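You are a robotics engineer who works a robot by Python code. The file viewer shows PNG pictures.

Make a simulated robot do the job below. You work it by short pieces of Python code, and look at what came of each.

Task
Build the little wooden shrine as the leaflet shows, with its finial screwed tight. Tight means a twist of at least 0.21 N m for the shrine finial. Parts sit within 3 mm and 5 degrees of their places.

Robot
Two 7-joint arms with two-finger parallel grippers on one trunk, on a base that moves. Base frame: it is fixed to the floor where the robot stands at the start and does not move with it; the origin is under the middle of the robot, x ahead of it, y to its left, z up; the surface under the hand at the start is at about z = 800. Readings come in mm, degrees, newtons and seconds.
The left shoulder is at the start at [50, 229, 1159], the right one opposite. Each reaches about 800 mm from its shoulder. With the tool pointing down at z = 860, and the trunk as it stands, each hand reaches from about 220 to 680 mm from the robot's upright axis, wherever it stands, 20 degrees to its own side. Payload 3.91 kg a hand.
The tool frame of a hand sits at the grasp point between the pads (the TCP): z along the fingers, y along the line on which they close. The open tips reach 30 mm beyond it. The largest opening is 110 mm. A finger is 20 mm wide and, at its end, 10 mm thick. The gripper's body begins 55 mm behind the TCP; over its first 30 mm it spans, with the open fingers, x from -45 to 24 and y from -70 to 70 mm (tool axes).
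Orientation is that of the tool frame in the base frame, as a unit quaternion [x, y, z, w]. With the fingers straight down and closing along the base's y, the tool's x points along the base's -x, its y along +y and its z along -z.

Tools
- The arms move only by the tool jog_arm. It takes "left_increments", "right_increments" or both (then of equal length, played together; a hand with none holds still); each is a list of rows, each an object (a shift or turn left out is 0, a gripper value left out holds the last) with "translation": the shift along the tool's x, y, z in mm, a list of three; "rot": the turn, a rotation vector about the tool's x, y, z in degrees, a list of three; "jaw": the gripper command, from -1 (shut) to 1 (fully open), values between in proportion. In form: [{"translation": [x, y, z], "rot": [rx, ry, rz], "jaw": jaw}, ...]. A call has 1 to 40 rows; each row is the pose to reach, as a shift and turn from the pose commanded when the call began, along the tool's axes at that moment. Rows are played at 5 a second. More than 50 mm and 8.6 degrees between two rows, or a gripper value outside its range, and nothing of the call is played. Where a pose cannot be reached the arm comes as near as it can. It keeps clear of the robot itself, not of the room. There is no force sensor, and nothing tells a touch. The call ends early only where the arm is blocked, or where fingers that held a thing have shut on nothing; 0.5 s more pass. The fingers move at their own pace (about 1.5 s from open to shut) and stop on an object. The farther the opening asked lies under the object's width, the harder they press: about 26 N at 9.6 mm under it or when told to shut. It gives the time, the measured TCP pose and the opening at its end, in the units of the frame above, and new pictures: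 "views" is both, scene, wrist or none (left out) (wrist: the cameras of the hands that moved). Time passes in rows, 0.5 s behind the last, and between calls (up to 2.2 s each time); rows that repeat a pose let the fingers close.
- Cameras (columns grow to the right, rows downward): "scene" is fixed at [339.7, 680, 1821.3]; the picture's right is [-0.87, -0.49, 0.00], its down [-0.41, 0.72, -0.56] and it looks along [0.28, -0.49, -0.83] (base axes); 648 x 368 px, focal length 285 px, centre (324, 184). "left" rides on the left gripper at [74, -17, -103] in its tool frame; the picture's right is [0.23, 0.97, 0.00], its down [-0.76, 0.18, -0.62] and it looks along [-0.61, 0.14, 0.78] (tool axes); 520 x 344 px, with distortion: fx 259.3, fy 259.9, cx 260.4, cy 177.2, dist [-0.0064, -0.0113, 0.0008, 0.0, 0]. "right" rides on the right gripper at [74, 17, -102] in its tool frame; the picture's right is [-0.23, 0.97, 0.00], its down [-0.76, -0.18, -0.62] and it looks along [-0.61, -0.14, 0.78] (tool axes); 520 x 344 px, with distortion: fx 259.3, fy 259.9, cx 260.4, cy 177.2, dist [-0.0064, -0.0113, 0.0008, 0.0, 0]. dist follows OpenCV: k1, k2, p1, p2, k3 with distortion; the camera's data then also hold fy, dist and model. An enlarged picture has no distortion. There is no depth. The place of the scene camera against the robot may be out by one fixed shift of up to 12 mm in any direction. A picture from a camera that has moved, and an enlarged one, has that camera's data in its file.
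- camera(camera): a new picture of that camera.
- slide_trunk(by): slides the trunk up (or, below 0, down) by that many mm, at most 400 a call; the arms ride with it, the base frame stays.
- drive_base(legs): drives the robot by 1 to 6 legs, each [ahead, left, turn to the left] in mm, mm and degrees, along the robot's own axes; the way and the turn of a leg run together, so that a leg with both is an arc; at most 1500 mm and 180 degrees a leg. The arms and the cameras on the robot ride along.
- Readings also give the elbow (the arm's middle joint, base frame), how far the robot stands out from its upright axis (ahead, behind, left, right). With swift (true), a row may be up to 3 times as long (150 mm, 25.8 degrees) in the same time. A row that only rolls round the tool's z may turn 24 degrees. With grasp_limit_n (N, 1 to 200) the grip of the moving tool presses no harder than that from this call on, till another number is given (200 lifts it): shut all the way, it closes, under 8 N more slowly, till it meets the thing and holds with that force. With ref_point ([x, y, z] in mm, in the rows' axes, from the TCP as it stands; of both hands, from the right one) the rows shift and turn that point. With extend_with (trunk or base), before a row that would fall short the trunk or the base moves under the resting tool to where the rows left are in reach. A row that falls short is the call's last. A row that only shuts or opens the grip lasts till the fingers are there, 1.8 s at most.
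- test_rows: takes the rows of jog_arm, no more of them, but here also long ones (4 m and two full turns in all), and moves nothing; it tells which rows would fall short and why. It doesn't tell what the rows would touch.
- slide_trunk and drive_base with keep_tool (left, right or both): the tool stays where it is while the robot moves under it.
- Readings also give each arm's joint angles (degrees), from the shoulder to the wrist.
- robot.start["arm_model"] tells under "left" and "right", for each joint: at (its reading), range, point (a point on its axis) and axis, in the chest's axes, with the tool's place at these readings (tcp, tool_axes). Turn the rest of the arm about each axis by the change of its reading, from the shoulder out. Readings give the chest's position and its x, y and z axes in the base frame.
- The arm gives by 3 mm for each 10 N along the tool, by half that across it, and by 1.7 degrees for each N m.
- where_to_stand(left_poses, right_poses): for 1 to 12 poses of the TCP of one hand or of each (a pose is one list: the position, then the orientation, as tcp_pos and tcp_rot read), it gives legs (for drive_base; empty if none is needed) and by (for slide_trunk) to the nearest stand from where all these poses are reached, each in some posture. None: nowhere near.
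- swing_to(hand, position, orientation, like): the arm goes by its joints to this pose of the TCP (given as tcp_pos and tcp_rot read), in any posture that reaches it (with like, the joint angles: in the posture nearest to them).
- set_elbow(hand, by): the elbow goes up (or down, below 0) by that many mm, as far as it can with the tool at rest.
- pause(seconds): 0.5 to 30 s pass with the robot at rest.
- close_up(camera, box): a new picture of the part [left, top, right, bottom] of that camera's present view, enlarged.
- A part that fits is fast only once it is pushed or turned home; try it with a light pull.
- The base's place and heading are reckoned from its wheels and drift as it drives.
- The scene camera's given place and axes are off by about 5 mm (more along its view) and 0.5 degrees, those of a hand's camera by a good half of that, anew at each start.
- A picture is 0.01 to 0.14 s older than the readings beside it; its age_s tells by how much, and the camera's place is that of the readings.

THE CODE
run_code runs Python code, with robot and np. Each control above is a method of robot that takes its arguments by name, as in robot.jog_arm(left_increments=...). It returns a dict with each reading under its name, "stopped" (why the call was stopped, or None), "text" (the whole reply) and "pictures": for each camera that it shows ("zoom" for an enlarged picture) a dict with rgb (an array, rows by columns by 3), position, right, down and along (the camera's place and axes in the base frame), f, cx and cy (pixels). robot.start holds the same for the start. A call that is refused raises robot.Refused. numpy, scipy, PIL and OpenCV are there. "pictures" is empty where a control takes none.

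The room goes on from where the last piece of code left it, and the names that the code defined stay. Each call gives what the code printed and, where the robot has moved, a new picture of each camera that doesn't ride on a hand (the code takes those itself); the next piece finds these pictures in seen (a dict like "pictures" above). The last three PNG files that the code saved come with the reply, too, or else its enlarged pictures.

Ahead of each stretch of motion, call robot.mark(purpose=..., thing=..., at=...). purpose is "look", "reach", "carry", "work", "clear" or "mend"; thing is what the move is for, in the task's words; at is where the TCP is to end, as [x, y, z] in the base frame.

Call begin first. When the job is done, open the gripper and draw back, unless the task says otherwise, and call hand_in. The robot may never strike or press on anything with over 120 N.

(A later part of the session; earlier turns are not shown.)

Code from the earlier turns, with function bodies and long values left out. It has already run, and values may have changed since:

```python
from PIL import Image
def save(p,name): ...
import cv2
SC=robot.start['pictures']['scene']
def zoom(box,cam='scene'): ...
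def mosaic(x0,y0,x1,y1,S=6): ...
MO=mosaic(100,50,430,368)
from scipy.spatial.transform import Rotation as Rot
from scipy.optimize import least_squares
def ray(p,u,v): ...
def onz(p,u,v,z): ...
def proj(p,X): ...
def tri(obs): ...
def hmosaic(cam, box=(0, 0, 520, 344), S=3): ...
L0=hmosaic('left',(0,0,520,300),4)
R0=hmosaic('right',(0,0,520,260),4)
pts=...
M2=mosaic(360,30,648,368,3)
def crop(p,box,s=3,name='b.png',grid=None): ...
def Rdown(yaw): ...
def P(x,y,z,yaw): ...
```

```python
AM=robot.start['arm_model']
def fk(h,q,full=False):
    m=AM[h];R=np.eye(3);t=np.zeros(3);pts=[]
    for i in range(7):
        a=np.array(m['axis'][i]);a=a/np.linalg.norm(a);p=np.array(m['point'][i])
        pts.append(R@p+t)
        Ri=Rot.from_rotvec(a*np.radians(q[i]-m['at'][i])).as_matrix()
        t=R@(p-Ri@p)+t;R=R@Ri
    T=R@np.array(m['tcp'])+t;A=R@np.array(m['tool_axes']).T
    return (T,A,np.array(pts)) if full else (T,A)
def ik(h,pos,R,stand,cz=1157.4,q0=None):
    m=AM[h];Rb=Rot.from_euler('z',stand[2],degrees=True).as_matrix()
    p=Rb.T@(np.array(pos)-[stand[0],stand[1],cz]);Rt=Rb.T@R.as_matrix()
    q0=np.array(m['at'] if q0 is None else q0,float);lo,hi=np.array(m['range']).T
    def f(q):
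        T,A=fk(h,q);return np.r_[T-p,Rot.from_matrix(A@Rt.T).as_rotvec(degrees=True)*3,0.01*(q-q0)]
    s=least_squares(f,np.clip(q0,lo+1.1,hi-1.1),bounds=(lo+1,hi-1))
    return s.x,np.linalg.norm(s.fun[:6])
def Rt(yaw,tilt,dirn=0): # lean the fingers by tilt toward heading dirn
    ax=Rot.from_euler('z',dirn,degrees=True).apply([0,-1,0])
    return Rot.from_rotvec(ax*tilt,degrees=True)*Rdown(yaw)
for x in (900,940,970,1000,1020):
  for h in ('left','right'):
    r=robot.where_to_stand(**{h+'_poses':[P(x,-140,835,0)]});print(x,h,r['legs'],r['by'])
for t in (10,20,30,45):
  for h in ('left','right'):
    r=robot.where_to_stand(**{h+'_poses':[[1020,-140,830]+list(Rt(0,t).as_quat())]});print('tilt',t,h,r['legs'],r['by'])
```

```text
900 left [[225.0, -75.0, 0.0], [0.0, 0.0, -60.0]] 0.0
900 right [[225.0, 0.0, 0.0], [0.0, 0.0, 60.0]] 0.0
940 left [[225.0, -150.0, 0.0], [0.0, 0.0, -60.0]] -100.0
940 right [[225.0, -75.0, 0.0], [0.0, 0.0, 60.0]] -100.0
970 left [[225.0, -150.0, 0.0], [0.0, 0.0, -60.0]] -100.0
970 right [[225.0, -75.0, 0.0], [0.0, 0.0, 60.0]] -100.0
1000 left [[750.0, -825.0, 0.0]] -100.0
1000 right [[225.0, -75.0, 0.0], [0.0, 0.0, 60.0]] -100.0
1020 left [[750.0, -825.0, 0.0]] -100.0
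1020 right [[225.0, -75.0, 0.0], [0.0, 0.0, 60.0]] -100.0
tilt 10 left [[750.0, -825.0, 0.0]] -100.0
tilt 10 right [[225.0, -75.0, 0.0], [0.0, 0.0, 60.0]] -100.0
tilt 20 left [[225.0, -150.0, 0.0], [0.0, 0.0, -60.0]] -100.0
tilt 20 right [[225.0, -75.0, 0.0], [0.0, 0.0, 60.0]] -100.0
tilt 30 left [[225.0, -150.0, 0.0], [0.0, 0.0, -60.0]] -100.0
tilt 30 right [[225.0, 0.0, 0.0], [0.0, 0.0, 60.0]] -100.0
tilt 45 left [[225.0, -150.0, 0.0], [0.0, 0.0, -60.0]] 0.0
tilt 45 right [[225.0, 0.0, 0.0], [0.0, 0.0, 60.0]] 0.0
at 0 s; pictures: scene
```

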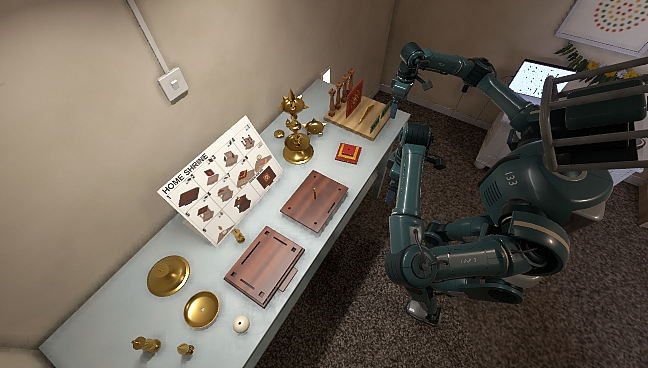

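```python
def height(p,u,v,xy):
    d=ray(p,u,v);t=((np.array(xy)-p['position'][:2])@d[:2])/(d[:2]@d[:2]);return p['position']+t*d
print('lamp top',height(MO,1133,230,(883,-19)),'dish',height(MO,1145,330,(883,-19)))
zl=height(MO,1145,330,(883,-19))[2]
for uv in [(1050,349),(1239,340),(1148,394),(1087,273),(1199,268)]: print(' spike',onz(MO,*uv,zl))
print('pillar top',height(MO,1379,228,(857,-293)))
print('panel',onz(MO,1463,405,816),height(MO,1472,262,onz(MO,1463,405,816)[:2]))
for z in (1000,1050): print('leaflet top',onz(MO,337,841,z),onz(MO,864,388,z))
for u,v in [(0,265),(700,443),(1300,600),(2070,780)]: print('edge L',onz(L0,u,v,800))
for u,v in [(240,346),(1000,185),(1900,2)]: print('edge R',onz(R0,u,v,800))
q=np.array(AM['right']['at']);
for e in (2,10,20,30,40,50):
    q[3]=e;T,A,pp=fk('right',q,True);print(e,np.linalg.norm(pp[5]-pp[1]))
tg={'back pick':(775,-378,945,-93),'back place':(770,490,965,-93),'rail1':(640,-325,865,-93),'rail2':(635,-435,865,-93),'railL':(700,580,885,-3),'railR':(690,400,885,-3),'p1':(857,-293,970,-93),'p2':(853,-352,970,-93),'p3':(849,-412,970,-93),'p4':(845,-471,970,-93),'BL':(763,577,990,-93),'FL':(640,582,990,-93),'BR':(755,395,990,-93),'mid':(700,50,1020,-93)}
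for st in [(240,180,50),(240,150,60)]:
    print(st)
    for k,t in tg.items():
        q,e=ik('right',t[:3],Rdown(t[3]),st);T,A,pp=fk('right',q,True)
        el=Rot.from_euler('z',st[2],degrees=True).apply(pp[3])+[st[0],st[1],1157]
        print(' ',k,q.round(0),round(e,1),el.round(0))
```

```text
lamp top [ 882.15  -19.66 1153.76] dish [ 882.24  -19.59 1076.56]
 spike [ 925.4    25.58 1076.56]
 spike [ 824.22  -41.3  1076.56]
 spike [ 847.82   29.66 1076.56]
 spike [ 946.86  -48.01 1076.56]
 spike [ 884.59  -88.99 1076.56]
pillar top [ 857.51 -292.73  983.53]
panel [ 786.87 -317.14  816.  ] [ 788.21 -316.54  962.37]
leaflet top [1102.14  500.02 1000.  ] [1075.17   54.65 1000.  ]
leaflet top [1055.72  510.98 1050.  ] [1030.4    92.72 1050.  ]
edge L [ 520.55 -236.74  800.  ]
edge L [533.74  39.3  800.  ]
edge L [550.07 331.54 800.  ]
edge L [563.2  802.43 800.  ]
edge R [ 512.21 -530.22  800.  ]
edge R [ 524.55 -223.11  800.  ]
edge R [538.88  77.81 800.  ]
2 610.640740864913
10 611.2035762343036
20 607.7218785654871
30 599.6163162542423
40 586.9486298320542
50 569.8153157283692
(240, 180, 50)
  back pick [ 102.  132.  -89.   57. -102.   94. -113.] 0.0 [ 514. -230. 1117.]
  back place [  80.   29.  -71.   68. -103.   99.   -1.] 0.0 [ 729.  195. 1113.]
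  rail1 [   2.  116. -125.   92. -131.  -39.   -6.] 0.0 [ 656. -125. 1278.]
  rail2 [ -18.   86. -146.   60.  -95.  -74.   -7.] 0.0 [ 668. -147. 1133.]
  railL [  78.   10.  -81.   48. -103.   87.  -90.] 0.0 [ 667.  282. 1095.]
  railR [  70.   46.  -78.  102. -105.   90.  -72.] 0.0 [ 747.  105. 1080.]
  p1 [ 99. 121. -89.  60. -98.  95. -98.] 0.0 [ 568. -215. 1135.]
  p2 [  97.  116.  -87.   41. -100.   94. -113.] 0.0 [ 592. -204. 1143.]
  p3 [  90.  104.  -86.    8.  -94.   88. -133.] 11.2 [ 646. -168. 1158.]
  p4 [  87.  107. -100.    8.  -78.   79. -137.] 40.9 [ 631. -179. 1157.]
  BL [  89.    8.  -77.   33. -101.   96.  -13.] 0.0 [ 664.  294. 1154.]
  FL [  83.    9.  -73.   61. -104.  101.   12.] 0.0 [ 669.  287. 1127.]
  BR [ 80.  48. -72.  94. -96. 101.   7.] 0.0 [ 755.   99. 1125.]
  mid [ 95. 120. -80. 137. -81. 101. -19.] 0.0 [ 570. -214. 1149.]
(240, 150, 60)
  back pick [ 103.  144.  -83.   58. -107.   97. -115.] 0.0 [ 519. -222. 1105.]
  back place [  79.   41.  -71.   73. -102.   98.    3.] 0.0 [ 749.  193. 1115.]
  rail1 [  53.  146. -138.   92.  -30.   33. -131.] 0.0 [ 519. -193. 1296.]
  rail2 [ -50.   74. -124.   59.  -84.  -81.   -9.] 0.0 [ 676. -141. 1102.]
  railL [  77.   22.  -79.   55. -103.   87.  -85.] 0.0 [ 691.  280. 1093.]
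  railR [  69.   56.  -79.  105. -103.   87.  -69.] 0.0 [ 766.  110. 1094.]
  p1 [ 103.  134.  -84.   63. -105.   99. -100.] 0.0 [ 571. -209. 1116.]
  p2 [  99.  129.  -82.   44. -104.   96. -113.] 0.0 [ 594. -202. 1133.]
  p3 [  90.  116.  -84.    8.  -96.   89. -135.] 8.6 [ 655. -166. 1158.]
  p4 [  88.  119. -101.    8.  -79.   80. -138.] 39.0 [ 640. -176. 1157.]
  BL [  87.   22.  -75.   43. -102.   97.   -7.] 0.0 [ 694.  286. 1145.]
  FL [  82.   20.  -71.   66. -104.  102.   16.] 0.0 [ 688.  291. 1123.]
  BR [ 81.  60. -74.  98. -93.  99.  10.] 0.0 [ 773.   98. 1135.]
  mid [ 97. 133. -80. 140. -81. 104. -19.] 0.0 [ 572. -211. 1135.]
at 0 s; pictures: none, as the robot has not moved
```

```python
for y in (-375,-150,75,450):
  for x in (820,860,900,940,980):
    r=robot.where_to_stand(left_poses=[P(x,y+229,970,87)],right_poses=[P(x,y-229,970,-93)]);print(y,x,r['legs'],r['by'])
r=robot.where_to_stand(left_poses=[P(857,-293,970,87),P(853,-352,970,87)],right_poses=[P(849,-412,970,-93),P(845,-471,970,-93)]);print(r['text'])
```

```text
-375 820 [[675.0, -825.0, 0.0], [0.0, 0.0, 15.0]] 0.0
-375 860 [[675.0, -825.0, 0.0], [0.0, 0.0, 15.0]] 0.0
-375 900 [[750.0, -825.0, 0.0], [0.0, 0.0, 15.0]] 0.0
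-375 940 [[750.0, -825.0, 0.0], [0.0, 0.0, 15.0]] 0.0
-375 980 [[750.0, -825.0, 0.0], [0.0, 0.0, 15.0]] 0.0
-150 820 [[225.0, -150.0, 0.0]] 0.0
-150 860 None None
-150 900 None None
-150 940 None None
-150 980 None None
75 820 [[300.0, 300.0, 0.0]] 0.0
75 860 [[300.0, 300.0, 0.0]] 0.0
75 900 None None
75 940 None None
75 980 None None
450 820 [[300.0, 375.0, 0.0]] 0.0
450 860 [[300.0, 450.0, 0.0]] 0.0
450 900 [[300.0, 450.0, 0.0]] 0.0
450 940 None None
450 980 None None
legs: [[675.0, -825.0, 0.0], [0.0, 0.0, 60.0]]
by: 0.0
at 0 s; pictures: scene
```

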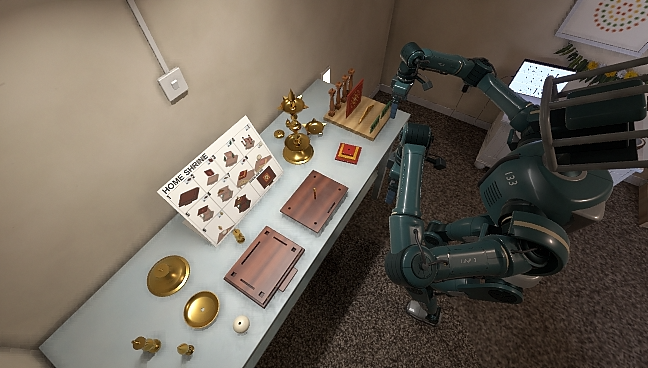

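```python
print('leg foot',onz(L0,395,8,0),onz(L0,397,55,0),onz(L0,350,0,0),onz(R0,800,88,0),onz(R0,765,95,0),onz(R0,815,130,0))
print('left leg foot',onz(L0,1675,400,0),onz(L0,1655,432,0),onz(L0,1705,407,0))
print('shelf',tri([(L0,215,95),(R0,753,195)]),tri([(L0,215,95),(R0,753,195),(MO,1648,742)]))
for y in (-225,-300,-375,-450,-525):
  for x in (740,775,810,840):
    r=robot.where_to_stand(left_poses=[P(x,y+229,970,87)],right_poses=[P(x,y-229,970,-93)]);print(y,x,r['legs'],r['by'])
for y in (0,150,225,300):
    r=robot.where_to_stand(left_poses=[P(915,y+229,970,87)],right_poses=[P(915,y-229,970,-93)]);print(y,915,r['legs'],r['by'])
for n,t in [('p1',(857,-293)),('p2',(853,-352)),('p3',(849,-412)),('p4',(845,-471))]:
    r=robot.where_to_stand(left_poses=[P(*t,970,87)]);r2=robot.where_to_stand(right_poses=[P(*t,970,-93)]);print(n,r['legs'],r2['legs'])
```

```text
leg foot [ 549.4  -460.01   -0.  ] [ 591.07 -464.01    0.  ] [ 552.56 -502.33    0.  ] [ 546.83 -463.41    0.  ] [ 544.51 -500.22    0.  ] [ 585.67 -462.19    0.  ]
left leg foot [ 615.98 1014.35    0.  ] [ 658.53 1014.75    0.  ] [ 615.45 1055.75    0.  ]
shelf (array([ 583.17, -459.59,  300.32]), array([0.13, 0.13])) (array([ 589.76, -464.92,  287.61]), array([3.83, 4.9 , 7.66]))
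-225 740 [[225.0, -75.0, 0.0]] 0.0
-225 775 [[225.0, -225.0, 0.0]] 0.0
-225 810 [[225.0, -225.0, 0.0]] 0.0
-225 840 [[225.0, -225.0, 0.0]] 0.0
-300 740 [[225.0, -150.0, 0.0]] 0.0
-300 775 [[225.0, -300.0, 0.0]] 0.0
-300 810 [[225.0, -300.0, 0.0]] 0.0
-300 840 [[225.0, -300.0, 0.0]] 0.0
-375 740 [[225.0, -225.0, 0.0]] 0.0
-375 775 [[225.0, -375.0, 0.0]] 0.0
-375 810 [[675.0, -825.0, 0.0], [0.0, 0.0, 15.0]] 0.0
-375 840 [[675.0, -825.0, 0.0], [0.0, 0.0, 15.0]] 0.0
-450 740 [[225.0, -300.0, 0.0]] 0.0
-450 775 [[225.0, -450.0, 0.0]] 0.0
-450 810 [[525.0, -825.0, 0.0]] 0.0
-450 840 [[525.0, -825.0, 0.0]] 0.0
-525 740 [[225.0, -375.0, 0.0]] 0.0
-525 775 [[225.0, -525.0, 0.0]] 0.0
-525 810 [[375.0, -825.0, 0.0]] 0.0
-525 840 [[525.0, -825.0, 0.0]] 0.0
0 915 None None
150 915 None None
225 915 [[300.0, 300.0, 0.0]] 0.0
300 915 [[300.0, 300.0, 0.0]] 0.0
p1 [[225.0, -375.0, 0.0], [0.0, 0.0, -30.0]] [[225.0, 0.0, 0.0], [0.0, 0.0, 30.0]]
p2 [[225.0, -150.0, 0.0], [0.0, 0.0, -60.0]] [[225.0, -75.0, 0.0], [0.0, 0.0, 30.0]]
p3 [[225.0, -450.0, 0.0], [0.0, 0.0, -30.0]] [[225.0, -150.0, 0.0], [0.0, 0.0, 30.0]]
p4 [[225.0, -525.0, 0.0], [0.0, 0.0, -30.0]] [[225.0, -150.0, 0.0], [0.0, 0.0, 30.0]]
at 0 s; pictures: scene
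```

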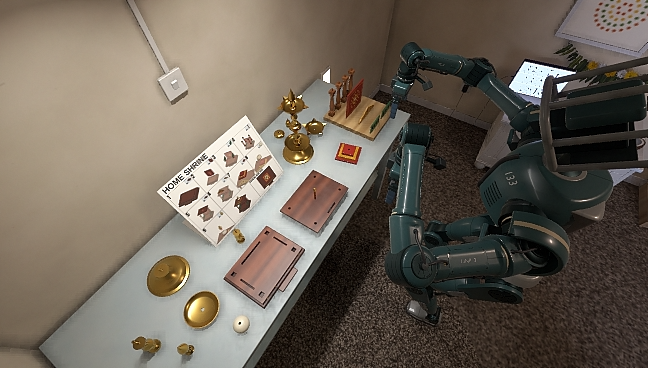

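```python
ST=dict(robot.start); STAND=[0]; SHOTS={}
def upd(r,show=True):
    for k,v in r.items():
        if k not in('pictures',): ST[k]=v
    if show:
        print('t',r.get('clock'),'stopped:',r['stopped'],'base',r.get('robot x, y, heading'),'chest',r.get('chest position'))
        for h in ('left','right'):
            p,R=tcp(h);e=(R*Rdown(0).inv()).as_euler('ZYX',degrees=True)
            print(' ',h,p,'ypr',e,'gap',ST[h+'_finger_gap'],'q',np.round(ST[h+'_joint angles']))
    return r
def tcp(h): return np.array(ST[h+'_tcp_pos'],float),Rot.from_quat(ST[h+'_tcp_rot'])
def tag(d,h,name):
    d['hand']=h;d['stand']=STAND[0];d['tp'],d['tR']=tcp(h);d['gap']=ST[h+'_finger_gap'];SHOTS[name]=d;return d
tag(L0,'left','L0');tag(R0,'right','R0')
def mount(d):
    Ri=d['tR'].inv();return Ri.apply(d['position']-d['tp']),Ri.apply(np.array([d['right'],d['down'],d['along']]))
def drive_to(x,y,hd):
    bx,by,bh=ST['robot x, y, heading'];d=Rot.from_euler('z',-(bh+hd)/2,degrees=True).apply([x-bx,y-by,0])
    r=robot.drive_base(legs=[[float(d[0]),float(d[1]),float(hd-bh)]]);STAND[0]+=1
    return upd(r)
robot.mark(purpose='reach',thing='back panel and rail in the rack',at=[741,-530,1107])
r=drive_to(235,-300,-2.5);print(r['text'])
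L1=tag(hmosaic('left',(0,0,520,260),4),'left','L1');R1=tag(hmosaic('right',(0,0,520,260),4),'right','R1')
save(L1,'a.png');save(R1,'b.png')
np.set_printoptions(precision=4)
for d in (L0,L1,R0,R1): print(mount(d)[0],mount(d)[1].ravel())
np.set_printoptions(precision=2)
```

```text
t 3.4 stopped: None base [239.6, -300.2, -2.0] chest [235.6, -299.8, 1159.4]
  left [ 624.8 -150.6 1133.1] ypr [-1.95 -0.11  0.  ] gap 109.9 q [ 107.   44.  -79.  111.  -70.  106. -108.]
  right [ 745.  -523.5 1105.8] ypr [-1.83  0.    0.  ] gap 109.8 q [  95.   36.  -72.   82.  -88.  111. -133.]
clock: 3.4
left_tcp_pos: [624.8, -150.6, 1133.1]
left_tcp_rot: [0.017, 1.0, 0.0, 0.001]
left_finger_gap: 109.9
left_joint angles: [107.2, 43.5, -79.0, 111.2, -69.5, 106.1, -108.1]
left_elbow: [527.9, 117.6, 1233.0]
right_tcp_pos: [745.0, -523.5, 1105.8]
right_tcp_rot: [0.016, 1.0, 0.0, 0.0]
right_finger_gap: 109.8
right_joint angles: [95.3, 36.3, -72.5, 82.1, -88.5, 111.0, -133.3]
right_elbow: [531.7, -705.9, 1190.4]
trunk travel left (down, up): [-379.0, 124.0]
robot x, y, heading: [239.6, -300.2, -2.0]
stands out: [564.0, 295.0, 491.0, 468.0]
chest position: [235.6, -299.8, 1159.4]
chest axes: [[0.9994, -0.0332, -0.0003], [0.0332, 0.9994, 0.0003], [0.0003, -0.0003, 1.0]]
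[  74.4922  -17.9    -102.0988] [ 0.2278  0.9737  0.0008 -0.7638  0.1791 -0.62   -0.604   0.1407  0.7846]
[  73.1514  -17.1999 -103.2471] [ 0.2289  0.9734 -0.0003 -0.7616  0.1789 -0.623  -0.6063  0.1428  0.7823]
[  70.0373   18.56   -103.3   ] [-0.2261  0.9741 -0.0001 -0.7624 -0.177  -0.6225 -0.6065 -0.1406  0.7825]
[  73.3314   18.5635 -104.    ] [-0.2279  0.9737  0.0007 -0.7621 -0.1779 -0.6226 -0.6061 -0.1424  0.7825]
at 3 s; pictures: scene
```

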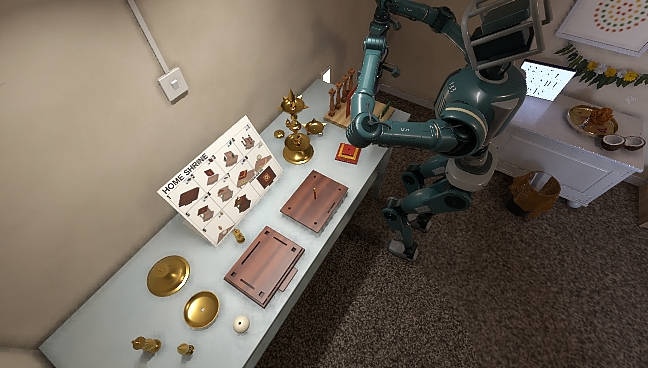

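View /workdir/runs/start0/a.png

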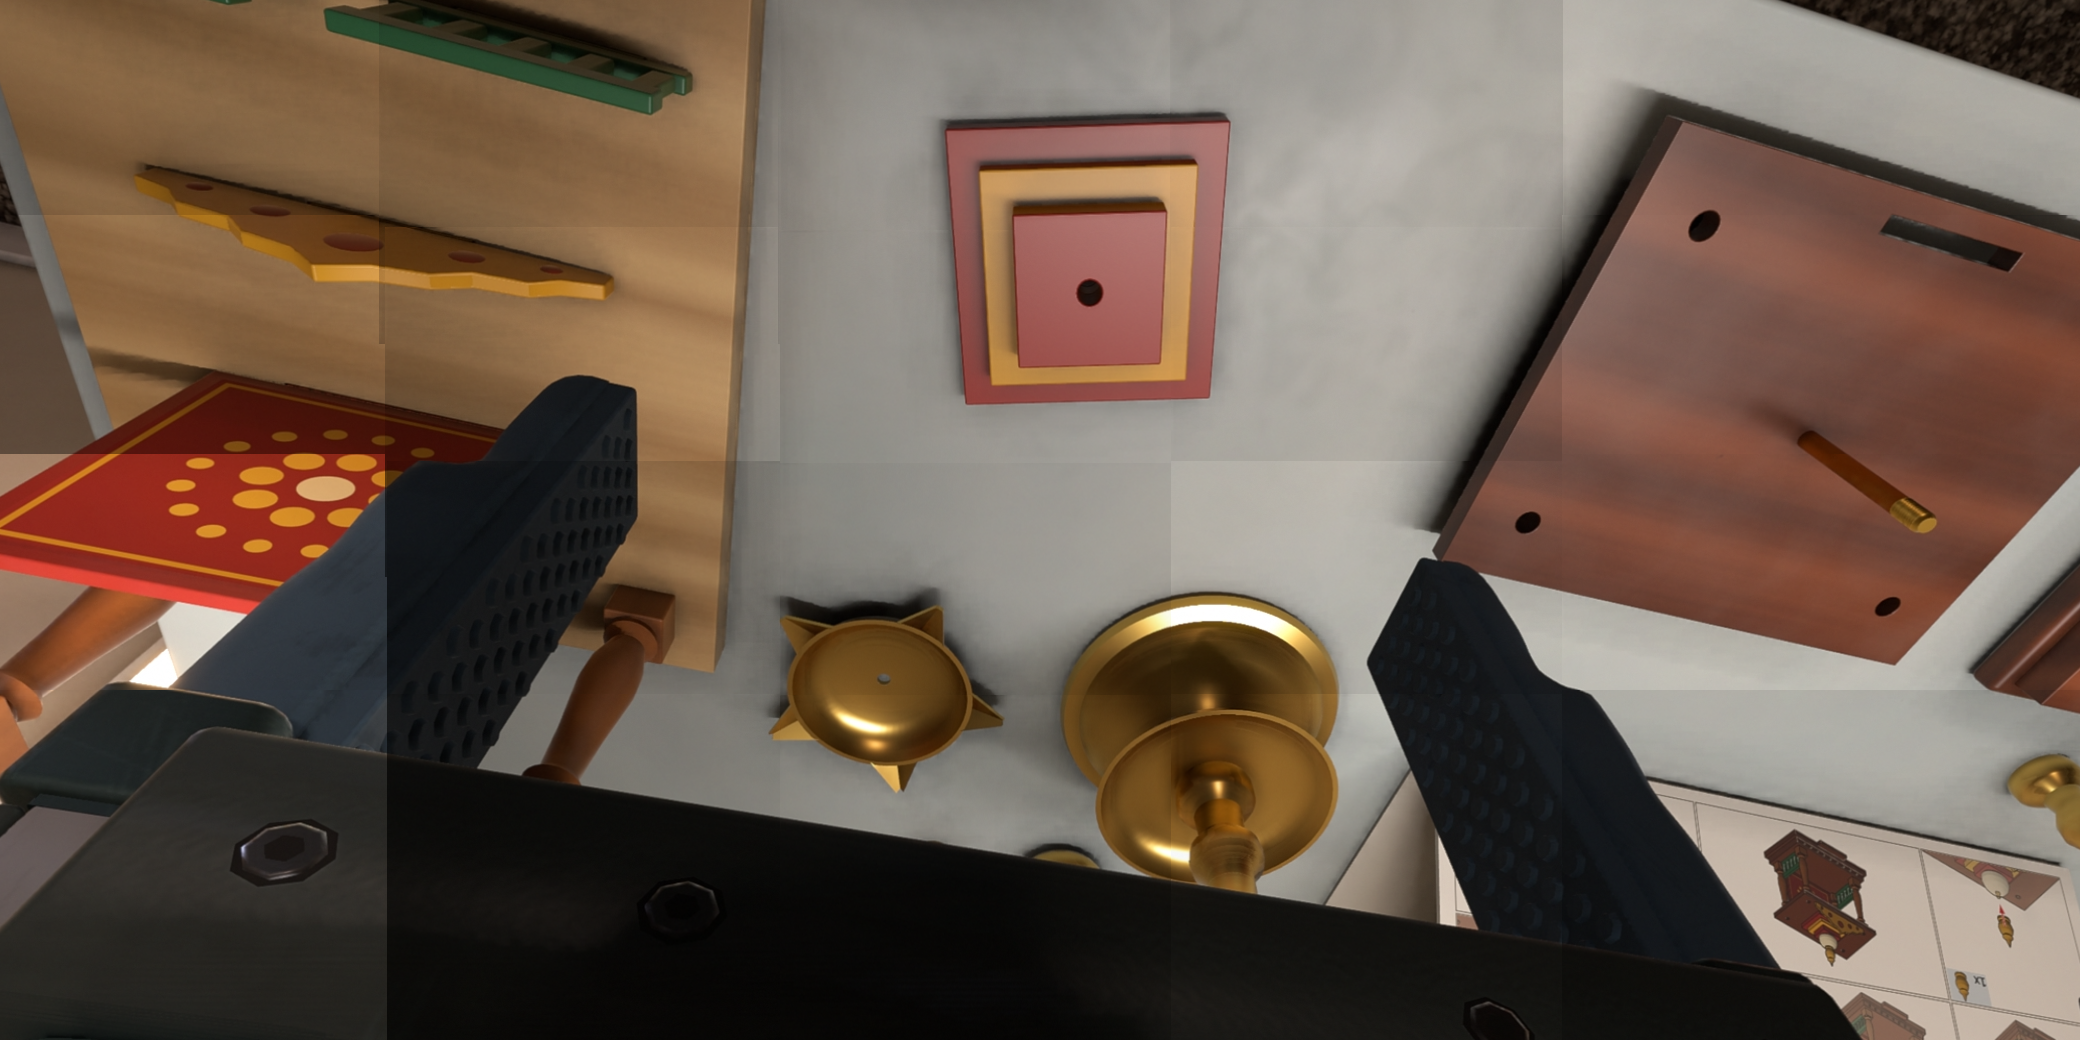

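View /workdir/runs/start0/b.png

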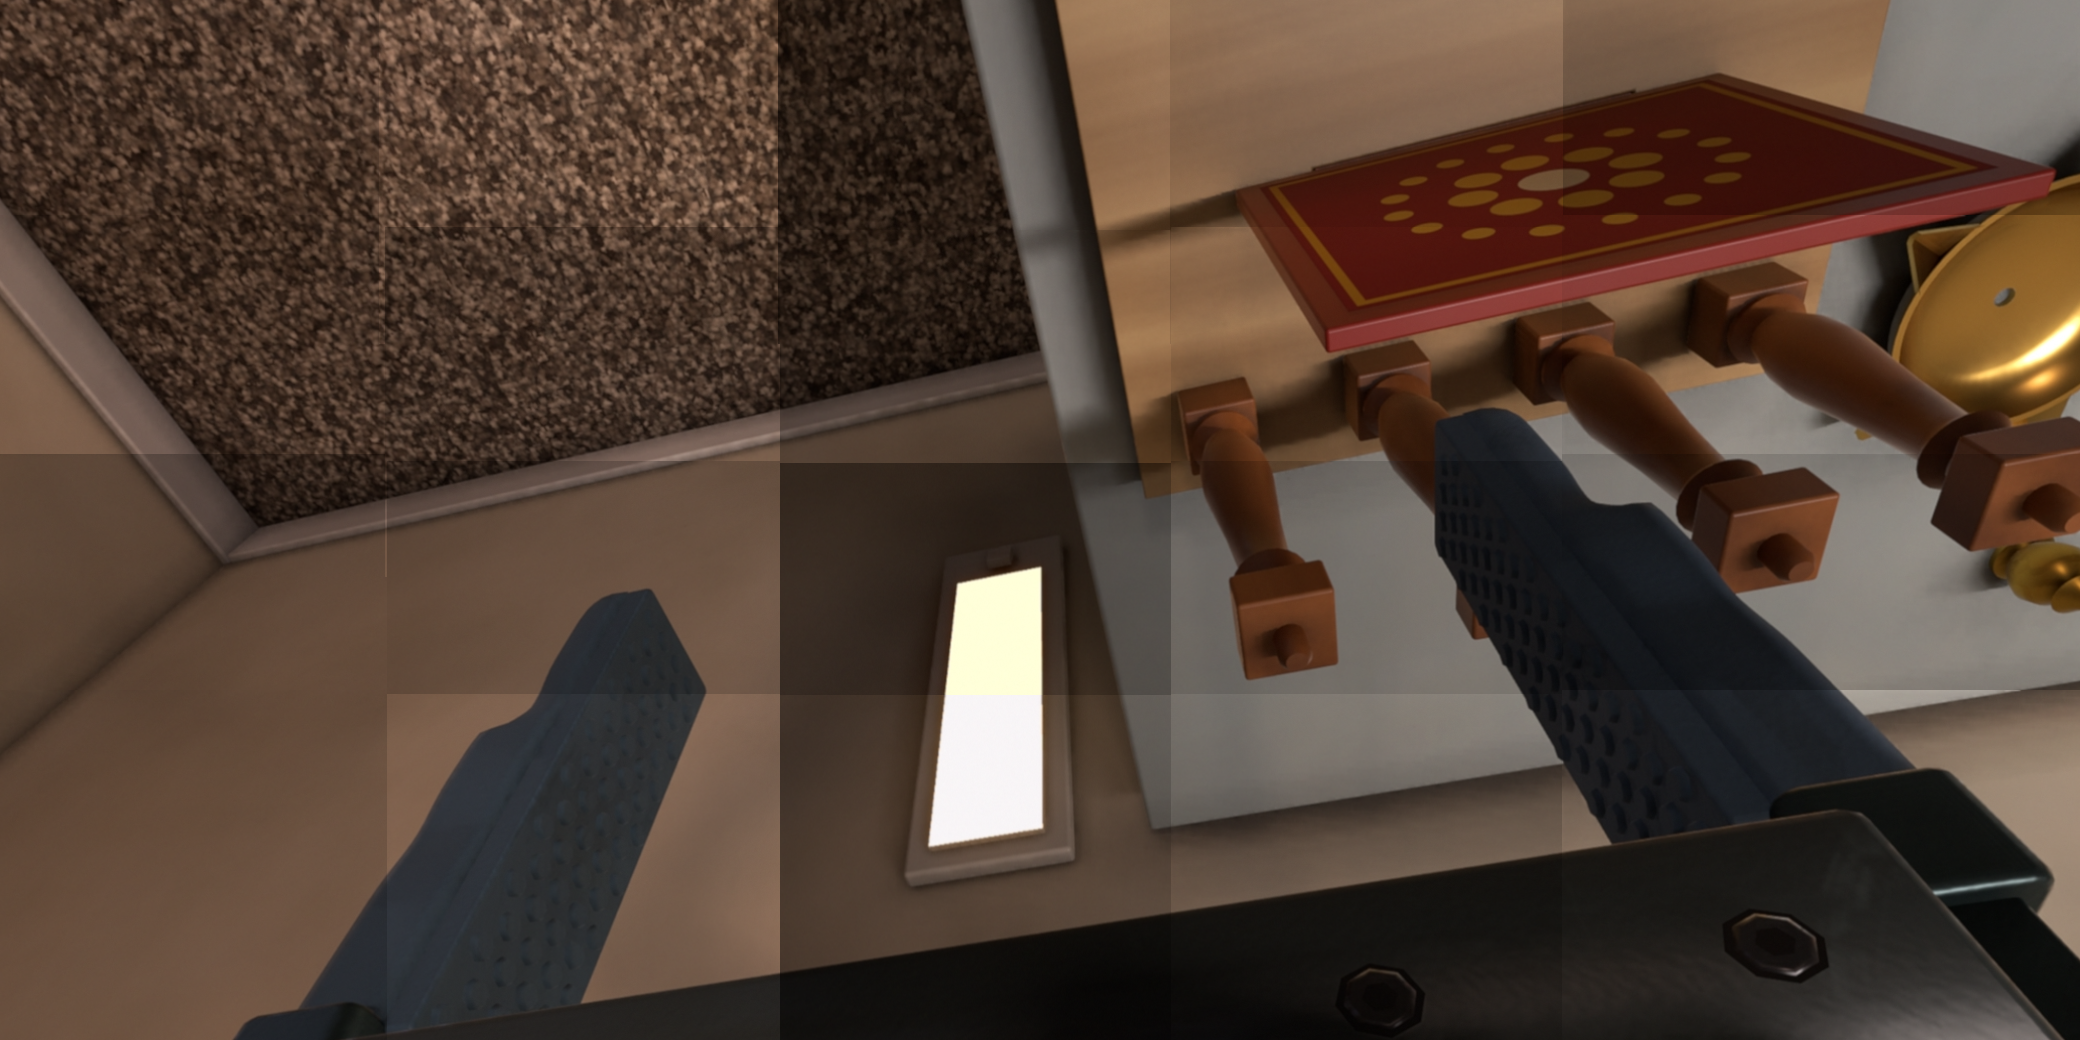

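```python
K=1980/1960
def mk(u,v): return (u*K,v*K)
def mc(u,v): return (1300+(u+.5)/3-.5,80+(v+.5)/3-.5)
MO['hand']='scene';SHOTS['MO']=MO
def orth(M): u,s,vt=np.linalg.svd(np.array(M,float));return u@vt
NOM={'left':(np.array([74,-17.3,-102.7]),orth([[0.228,0.9737,0],[-0.7622,0.1785,-0.6222],[-0.6058,0.1418,0.7828]]).T),
     'right':(np.array([74,17.3,-102.4]),orth([[-0.228,0.9737,0],[-0.7622,-0.1785,-0.6222],[-0.6058,-0.1418,0.7828]]).T)}
OBS={}
def ob(name,**kw):
    OBS.setdefault(name,{}).update(kw)
ob('roofhFR',MO=mk(1423,828),L0=(783,626),R0=(1947,234),L1=(1704,226))
ob('roofhFL',MO=mk(1280,1029),L0=(1154,709))
ob('roofhBR',MO=mk(1275.5,752),R0=(1841,548),L1=(1528,522.5))
ob('roofhBL',MO=mk(1126,941),L1=(1888,606.5))
ob('roofcFR',MO=mk(1477,819),L0=(729,562),R0=(1884,162),L1=(1682,122))
ob('roofcFL',MO=mk(1294,1085),L0=(1226,679))
ob('roofcBL',MO=mk(1069,953),L1=(1895,664))
ob('rodtop',MO=mk(1274,824),L1=(1927,524))
ob('tierh',MO=mk(1478.5,591),R0=(1322.5,531),L1=(1090,292.5))
ob('domeh',MO=mk(830,1623),L0=(1838.5,878.5))
ob('bsqFR',MO=mk(1151,1185.5),L0=(1389,779))
ob('dishh',MO=mk(1274.5,471),R0=(1228.5,859),L1=(884,678.5),R1=(2004,296))
ob('rackFL',MO=mc(1030,1354),R0=(973,435))
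ob('rackBL',MO=mc(123,962),R0=(1080,908),L1=(714,672))
ob('tableFR',MO=mk(1843,381),R0=(240,346))
ob('tableBR',MO=mc(20,277),R1=(1155,829))
ob('lfin',MO=mk(457,1771),L0=(1986,1094))
ob('tiercFR',MO=mk(1555,577),L0=(187,533),R0=(1151,450),L1=(946,129))
ob('tiercBR',MO=mk(1430,551),R0=(1235,637),L1=(966,404))
ob('tiercFL',R0=(1403,341),L1=(1230,121))
ob('tiertBR',R0=(1277,607),L1=(1019,367))
ob('tiertBL',R0=(1406,559),L1=(1161,363))
ob('rail1L',MO=mc(982,1135),R0=(938,572),L1=(651,105))
ob('rail1R',MO=mc(1137,927),R0=(702,609),L1=(327,18))
ob('rail2R',MO=mc(1325,679),R0=(416,656))
ob('panelC',MO=mc(691.5,644),R0=(785,907),L1=(325.5,488.5),R1=(1554,180))
ob('panelTR',MO=mc(838,275),R1=(1328,340))
ob('panelTL',MO=mc(561,586),R1=(2052,181))
ob('panelBLf',MO=mc(538,996),R0=(959,782),R1=(1718,73))
ob('panelBRf',L1=(217,372),R1=(1239,188))
ob('cresttop',MO=mc(916,783),R0=(736,766),L1=(313,272))
ob('crestL',MO=mc(762,1067),R0=(925,680),L1=(606,292))
ob('peg4',MO=mc(632,89),R1=(1296,659))
ob('peg2',MO=mc(401,326),R1=(1799,568))
ob('cap4FL',MO=mc(643,166),R1=(1333,589))
ob('cap4FR',MO=mc(690,116),R1=(1237,603))
ob('cap2FL',MO=mc(418,406),R1=(1839,494))
ob('cap2FR',MO=mc(466,355),R1=(1733,514))
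ob('cap1FR',MO=mc(346,482),R1=(1996,457))
ob('foot1FL',MO=mc(285,970),R0=(1038,862),L1=(675,596),R1=(1772,262))
LEVEL=[['roofhFR','roofhFL','roofhBR','roofhBL','roofcFR','roofcFL','roofcBL'],['rackFL','rackBL','panelBLf','panelBRf','foot1FL'],['tableFR','tableBR'],['tiercFR','tiercBR','tiercFL'],['tierh','tiertBR','tiertBL'],['rail1L','rail1R','rail2R'],['panelTR','panelTL'],['peg4','peg2'],['cap4FL','cap4FR','cap2FL','cap2FR','cap1FR']]
# finger tip corners: (shot, sx, sy, u, v)
FING=[('R1',1,-1,651,589),('R1',-1,-1,706,690),('R1',1,1,1436,422),('R1',-1,1,1435,542),
      ('L1',1,-1,636,389),('L1',-1,-1,637,517),('L1',1,1,1422,559),('L1',-1,1,1367,663)]
def rv(a): return Rot.from_rotvec(a,degrees=True).as_matrix()
CAL={'left':np.zeros(6),'right':np.zeros(6),'scene':np.zeros(6)}
def camtool(d,c=None):
    c=CAL[d['hand']] if c is None else c;t,R=NOM[d['hand']];return t+c[:3],rv(c[3:])@R
def setcam(d,t,R):
    e=dict(d);e['position']=t;e['right'],e['down'],e['along']=R.T;return e
for s,sx,sy,u,v in FING:
    print(s,sx,sy,onz(setcam(SHOTS[s],*camtool(SHOTS[s])),u,v,30))
```

```text
R1 1 -1 [  7.09 -58.28  30.  ]
R1 -1 -1 [-12.4  -58.33  30.  ]
R1 1 1 [ 7.2  55.81 30.  ]
R1 -1 1 [-11.44  55.72  30.  ]
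L1 1 -1 [ 11.38 -57.32  30.  ]
L1 -1 -1 [ -7.85 -57.35  30.  ]
L1 1 1 [11.33 54.64 30.  ]
L1 -1 1 [-7.99 54.66 30.  ]
at 3 s; pictures: none, as the robot has not moved
```

```python
Rx=tag(hmosaic('right',(0,230,200,320),4),'right','R1x');save(Rx,'a.png')
print(Rx['cx'],Rx['cy'])
```

```text
1041.6 -211.20000000000005
at 3 s; pictures: a.png
```

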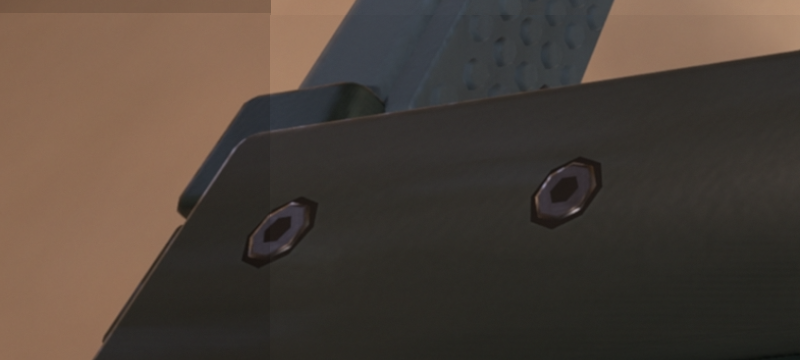

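```python
SCREW=[('L0',0,-1,285,852),('L0',1,-1,682,909),('L0',1,1,1499,1029),('L0',0,1,1786,1071),
       ('R1x',0,-1,280,232),('R1x',1,-1,566,192),('R1',1,1,1380,998),('R1',0,1,1775,945)]
SOFF={0:np.zeros(3)};DP={};LM={};GP=np.array([9.7,1.0,30,24,60,30,-62.]);SCEN={0:np.array([0.,0,0]),1:np.array([236.,-300,0])}
def s2w(k,o=None):
    o=SOFF.get(k,np.zeros(3)) if o is None else o;R=rv([0,0,o[2]]);c=SCEN[k];return R,c-R@c+[o[0],o[1],0]
def camworld(n,c=None,o=None,dp=None):
    d=SHOTS[n]
    if d['hand']=='scene':
        c=CAL['scene'] if c is None else c
        return setcam(d,SC['position']+c[:3],rv(c[3:])@orth([SC['right'],SC['down'],SC['along']]).T)
    dp=DP.get(n,np.zeros(6)) if dp is None else dp
    t,R=camtool(d,c);Rs,ts=s2w(d['stand'],o);RT=Rs@rv(dp[3:])@d['tR'].as_matrix();T=Rs@(d['tp']+dp[:3])+ts
    return setcam(d,T+RT@t,RT@R)
def BA(verbose=True):
    global GP
    names=[k for k in OBS if len(OBS[k])>1];shots=sorted({s for k in names for s in OBS[k]});hs=[s for s in shots if SHOTS[s]['hand']!='scene']
    stands=sorted({SHOTS[s]['stand'] for s in hs}-{0})
    for k in names:
        if k not in LM: LM[k]=tri([(camworld(s),*uv) for s,uv in OBS[k].items()])[0]
    x0=np.concatenate([CAL['left'],CAL['right'],CAL['scene'],GP]+[SOFF.get(k,np.zeros(3)) for k in stands]+[DP.get(s,np.zeros(6)) for s in hs]+[LM[k] for k in names])
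    idx={s:[i for i,k in enumerate(names) if s in OBS[k]] for s in shots};uvs={s:np.array([OBS[names[i]][s] for i in idx[s]]) for s in shots}
    lev=[[names.index(k) for k in g if k in names] for g in LEVEL]
    def unpack(x):
        c={'left':x[:6],'right':x[6:12],'scene':x[12:18]};g=x[18:25];i=25
        so={0:np.zeros(3)}
        for k in stands: so[k]=x[i:i+3];i+=3
        dp={}
        for s in hs: dp[s]=x[i:i+6];i+=6
        return c,g,so,dp,x[i:].reshape(-1,3)
    def f(x,rep=False):
        c,g,so,dp,X=unpack(x);r=[]
        for h in('left','right'): r.append(c[h]/[2,2,2.5,.25,.25,.25])
        r.append(c['scene']/[8,8,8,.4,.4,.4]);r.append((g-[9.7,0.5,30,24,60,30,-62.])/[1,1,.5,1.5,30,30,30])
        for k in stands: r.append(so[k]/[8,8,.6])
        for s in hs: r.append(dp[s]/[.5,.5,.5,.1,.1,.1])
        for s in shots:
            d=SHOTS[s];cam=camworld(s,c[d['hand']],so.get(d.get('stand')),dp.get(s));e=proj(cam,X[idx[s]])-uvs[s];r.append(e.ravel()/(1.0 if d['hand']=='scene' else 1.5))
            if rep: print(s,'rms',e.std().round(2),[(names[i],ee.round(1)) for i,ee in zip(idx[s],e) if np.abs(ee).max()>3.5])
        for gI in lev:
            if gI: r.append((X[gI,2]-X[gI,2].mean())/.3)
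        for s,sx,sy,u,v in FING:
            d=SHOTS[s];e=proj(setcam(d,*camtool(d,c[d['hand']])),[sx*g[0],sy*(d['gap']/2+g[1]),g[2]])-[u,v];r.append(e/2)
            if rep and np.abs(e).max()>3: print('fing',s,sx,sy,e)
        for s,j,sy,u,v in SCREW:
            d=SHOTS[s];e=proj(setcam(d,*camtool(d,c[d['hand']])),[g[3],sy*g[4+j],g[6]])-[u,v];r.append(e/2)
            if rep and np.abs(e).max()>3: print('screw',s,j,sy,e)
        return np.concatenate(r)
    sol=least_squares(f,x0,loss='soft_l1',f_scale=2,x_scale='jac');c,g,so,dp,X=unpack(sol.x)
    CAL.update(c);GP=g;SOFF.update(so);DP.update(dp);LM.update(dict(zip(names,X)))
    if verbose:
        f(sol.x,True);sd=np.sqrt(np.diag(np.linalg.inv(sol.jac.T@sol.jac)))
        print('CAL',CAL,'\nsd',sd[:18],'\nGP',GP,'\nSOFF',SOFF,'\nDP',DP)
BA()
for k,v in LM.items(): print(k,v)
```

```text
L0 rms 0.59 []
L1 rms 0.5 []
MO rms 0.51 []
R0 rms 1.04 [('rackBL', array([ 5.8, -1. ]))]
R1 rms 0.46 []
fing R1 -1 1 [0.31 3.33]
CAL {'left': array([-2.35,  1.58, -0.94,  0.02,  0.36,  0.1 ]), 'right': array([ 1.67,  0.43,  2.35, -0.2 , -0.2 , -0.  ]), 'scene': array([-3.79,  5.09,  3.51, -0.07, -0.27,  0.04])} 
sd [0.79 0.29 1.37 0.07 0.14 0.08 0.82 0.33 1.34 0.08 0.14 0.09 2.89 2.99 3.89 0.15 0.15 0.1 ] 
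GP [  9.53   1.18  29.97  23.26  46.01  25.24 -64.63] 
SOFF {0: array([0., 0., 0.]), 1: array([ 0.73, -0.14, -0.27])} 
DP {'L0': array([-0.06, -0.11, -0.1 , -0.01,  0.03, -0.09]), 'L1': array([ 0.16,  0.07, -0.04,  0.03, -0.  ,  0.06]), 'R0': array([ 0.07,  0.09,  0.04, -0.  , -0.02,  0.06]), 'R1': array([-0.16, -0.07,  0.08,  0.06,  0.01, -0.02])}
roofhFR [601.97  89.15 832.5 ]
roofhFL [610.57 272.53 832.47]
roofhBR [725.41  83.3  832.5 ]
roofhBL [733.91 266.67 832.47]
roofcFR [573.11  62.77 832.3 ]
roofcFL [583.59 301.62 832.47]
roofcBL [762.23 292.73 832.41]
rodtop [668.01 177.84 906.29]
tierh [ 666.46 -124.89  834.37]
domeh [642.41 691.89 831.37]
bsqFR [624.44 404.06 836.93]
dishh [ 884.84 -184.62  803.48]
rackFL [ 597.75 -252.89  825.05]
rackBL [ 880.44 -266.74  824.99]
tableFR [ 507.08 -526.02  800.56]
tableBR [1080.49 -551.02  800.54]
lfin [739.24 830.48 890.6 ]
tiercFR [ 627.15 -186.44  810.85]
tiercBR [ 727.59 -163.88  810.77]
tiercFL [605.15 -85.79 810.84]
tiertBR [ 699.26 -146.1   834.36]
tiertBL [687.47 -92.   834.39]
rail1L [ 626.99 -272.54  873.04]
rail1R [ 622.19 -364.82  873.01]
rail2R [ 616.53 -483.81  873.01]
panelC [ 768.45 -385.87  894.49]
panelTR [ 768.01 -462.23  964.06]
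panelTL [ 774.98 -309.87  964.04]
panelBLf [ 772.49 -309.72  825.06]
panelBRf [ 765.37 -461.3   825.13]
cresttop [ 696.47 -382.58  877.83]
crestL [ 700.04 -302.63  836.87]
peg4 [ 841.92 -482.23  984.71]
peg2 [ 847.65 -358.83  984.67]
cap4FL [ 830.78 -468.89  973.05]
cap4FR [ 828.48 -494.05  973.13]
cap2FL [ 836.21 -345.52  973.16]
cap2FR [ 835.04 -370.22  973.21]
cap1FR [ 836.41 -310.15  972.9 ]
foot1FL [ 838.68 -284.06  825.08]
at 3 s; pictures: none, as the robot has not moved
```

```python
from scipy.spatial.transform import Slerp
JAW={'left':1.0,'right':1.0}
def jw(mm): return float(np.clip(mm/55-1,-1,1))
def W(p,R=None,v=42,jaw=None,blend=25): return dict(p=np.array(p,float),R=R,v=v,jaw=jaw,blend=blend)
def plan(h,wps,p0=None,R0_=None,acc=14,wmax=8.0):
    p_,R_=tcp(h);p0=p_ if p0 is None else np.array(p0,float);R0_=R_ if R0_ is None else R0_
    Ps=[p0];Rs=[R0_];Js=[JAW[h]]
    for w in wps:
        Ps.append(w['p']);R=w['R'];Rs.append(Rs[-1] if R is None else (Rdown(R) if np.isscalar(R) else R));Js.append(Js[-1] if w['jaw'] is None else w['jaw'])
    Ps=np.array(Ps);n=len(wps);N=200;u=np.linspace(0,n,n*N+1)
    X=np.stack([np.interp(u,range(n+1),Ps[:,k]) for k in range(3)],1);Ls=np.linalg.norm(np.diff(Ps,axis=0),axis=1)
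    for i in range(1,n):
        b=min(wps[i-1]['blend'],Ls[i-1]/2,Ls[i]/2)
        if b<.5: continue
        u0=i-b/Ls[i-1];u1=i+b/Ls[i];m=(u>=u0)&(u<=u1);t=np.interp(u[m],[u0,i,u1],[0,.5,1])[:,None]
        A=Ps[i]+(Ps[i-1]-Ps[i])*b/Ls[i-1];B=Ps[i]+(Ps[i+1]-Ps[i])*b/Ls[i];X[m]=(1-t)**2*A+2*t*(1-t)*Ps[i]+t*t*B
    sl=Slerp(range(n+1),Rot.concatenate(Rs));RR=sl(u)
    dx=np.linalg.norm(np.diff(X,axis=0),axis=1);da=np.degrees((RR[1:]*RR[:-1].inv()).magnitude())
    ds=np.maximum(np.maximum(dx,da*42/wmax),1e-6);vl=np.repeat([w['v'] for w in wps],N).astype(float)
    v=np.r_[0,np.minimum(vl[1:],vl[:-1]),0]
    for i in range(len(ds)): v[i+1]=min(v[i+1],np.sqrt(v[i]**2+2*acc*ds[i]))
    for i in range(len(ds)-1,-1,-1): v[i]=min(v[i],np.sqrt(v[i+1]**2+2*acc*ds[i]))
    T=np.r_[0,np.cumsum(2*ds/(v[1:]+v[:-1]))];nr=max(1,int(np.ceil(T[-1])));us=np.clip(np.interp(np.linspace(0,T[-1],nr+1)[1:],T,u),0,n)
    rows=[]
    for a in us:
        p=np.array([np.interp(a,u,X[:,k]) for k in range(3)])
        rows.append(dict(translation=[float(x) for x in R0_.inv().apply(p-p0)],rot=[float(x) for x in (R0_.inv()*sl(a)).as_rotvec(degrees=True)],jaw=float(np.interp(a,range(n+1),Js))))
    return rows
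def hold(h,n): return [dict(translation=[0.,0,0],rot=[0.,0,0],jaw=JAW[h]) for _ in range(n)]
def thenjaw(rows,j): return rows+[dict(rows[-1],jaw=float(j))]
def pack(left,right):
    kw={};n=max(len(left or []),len(right or []))
    for h,r in(('left',left),('right',right)):
        if r: kw[h+'_increments']=r+[r[-1]]*(n-len(r))
    return kw,n
def go(left=None,right=None,test=False,**o):
    kw,n=pack(left,right)
    if test: r=robot.test_rows(**kw);print(n,'rows:',r['text']);return r
    r=robot.jog_arm(**kw,**o)
    for h,rr in(('left',left),('right',right)):
        if rr: JAW[h]=rr[-1]['jaw']
    print(n,'rows');upd(r);return r
def w2r(X,k=None):
    R,t=s2w(STAND[0] if k is None else k);return R.T@(np.array(X,float)-t)
pan=w2r((LM['panelTR']+LM['panelTL'])/2);ra1=w2r((LM['rail1L']+LM['rail1R'])/2);yr=-2.75-SOFF[1][2];print(pan,ra1,yr)
rR=plan('right',[W([pan[0],pan[1],1015],yr-90,jaw=jw(40))]);rL=plan('left',[W([605,-205,1010],yr+90,jaw=jw(40))])
r=go(rL,rR,test=True);print({k:v for k,v in r.items() if k not in('text','pictures')})
```

```text
[ 771.17 -383.41  964.05] [ 623.95 -316.73  873.03] -2.482460895833227
15 rows: every row is in reach
{'stopped': None, 'every row is in reach': ''}
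at 3 s; pictures: scene
```

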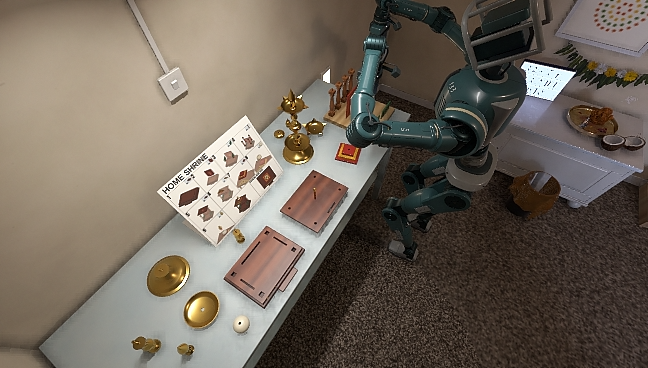

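```python
robot.mark(purpose='reach',thing='back panel',at=[float(pan[0]),float(pan[1]),949])
go(rL,rR)
def shot(h,name,S=4,box=(0,0,490,230)):
    return tag(hmosaic(h,box,S),h,name)
def show(n,fn,keys=None,lines=None,cam=None):
    cam=cam or camworld(n);im=cam['rgb'].copy()
    for k in (LM if keys is None else keys):
        if (LM[k]-cam['position'])@cam['along']<20: continue
        u,v=proj(cam,LM[k])
        if 0<u<im.shape[1] and 0<v<im.shape[0]:
            cv2.circle(im,(int(u*16),int(v*16)),2*16,(0,255,255),-1,cv2.LINE_AA,4);cv2.putText(im,k,(int(u)+8,int(v)-8),0,.5,(0,255,255),1,cv2.LINE_AA)
    Image.fromarray(im).save(fn)
shot('left','L2');shot('right','R2');show('L2','a.png');show('R2','b.png')
```

```text
15 rows
t 6.8 stopped: None base [239.7, -300.4, -2.0] chest [235.4, -299.7, 1159.2]
  left [ 605.1 -203.6 1009.8] ypr [87.73 -0.08  0.08] gap 41.2 q [103.  37. -96. 120. -80.  87.  -9.]
  right [ 771.7 -383.4 1015. ] ypr [-92.43  -0.24  -0.08] gap 41.0 q [ 96.  17. -91.  72. -85.  93. -34.]
at 7 s; pictures: scene, a.png, b.png
```

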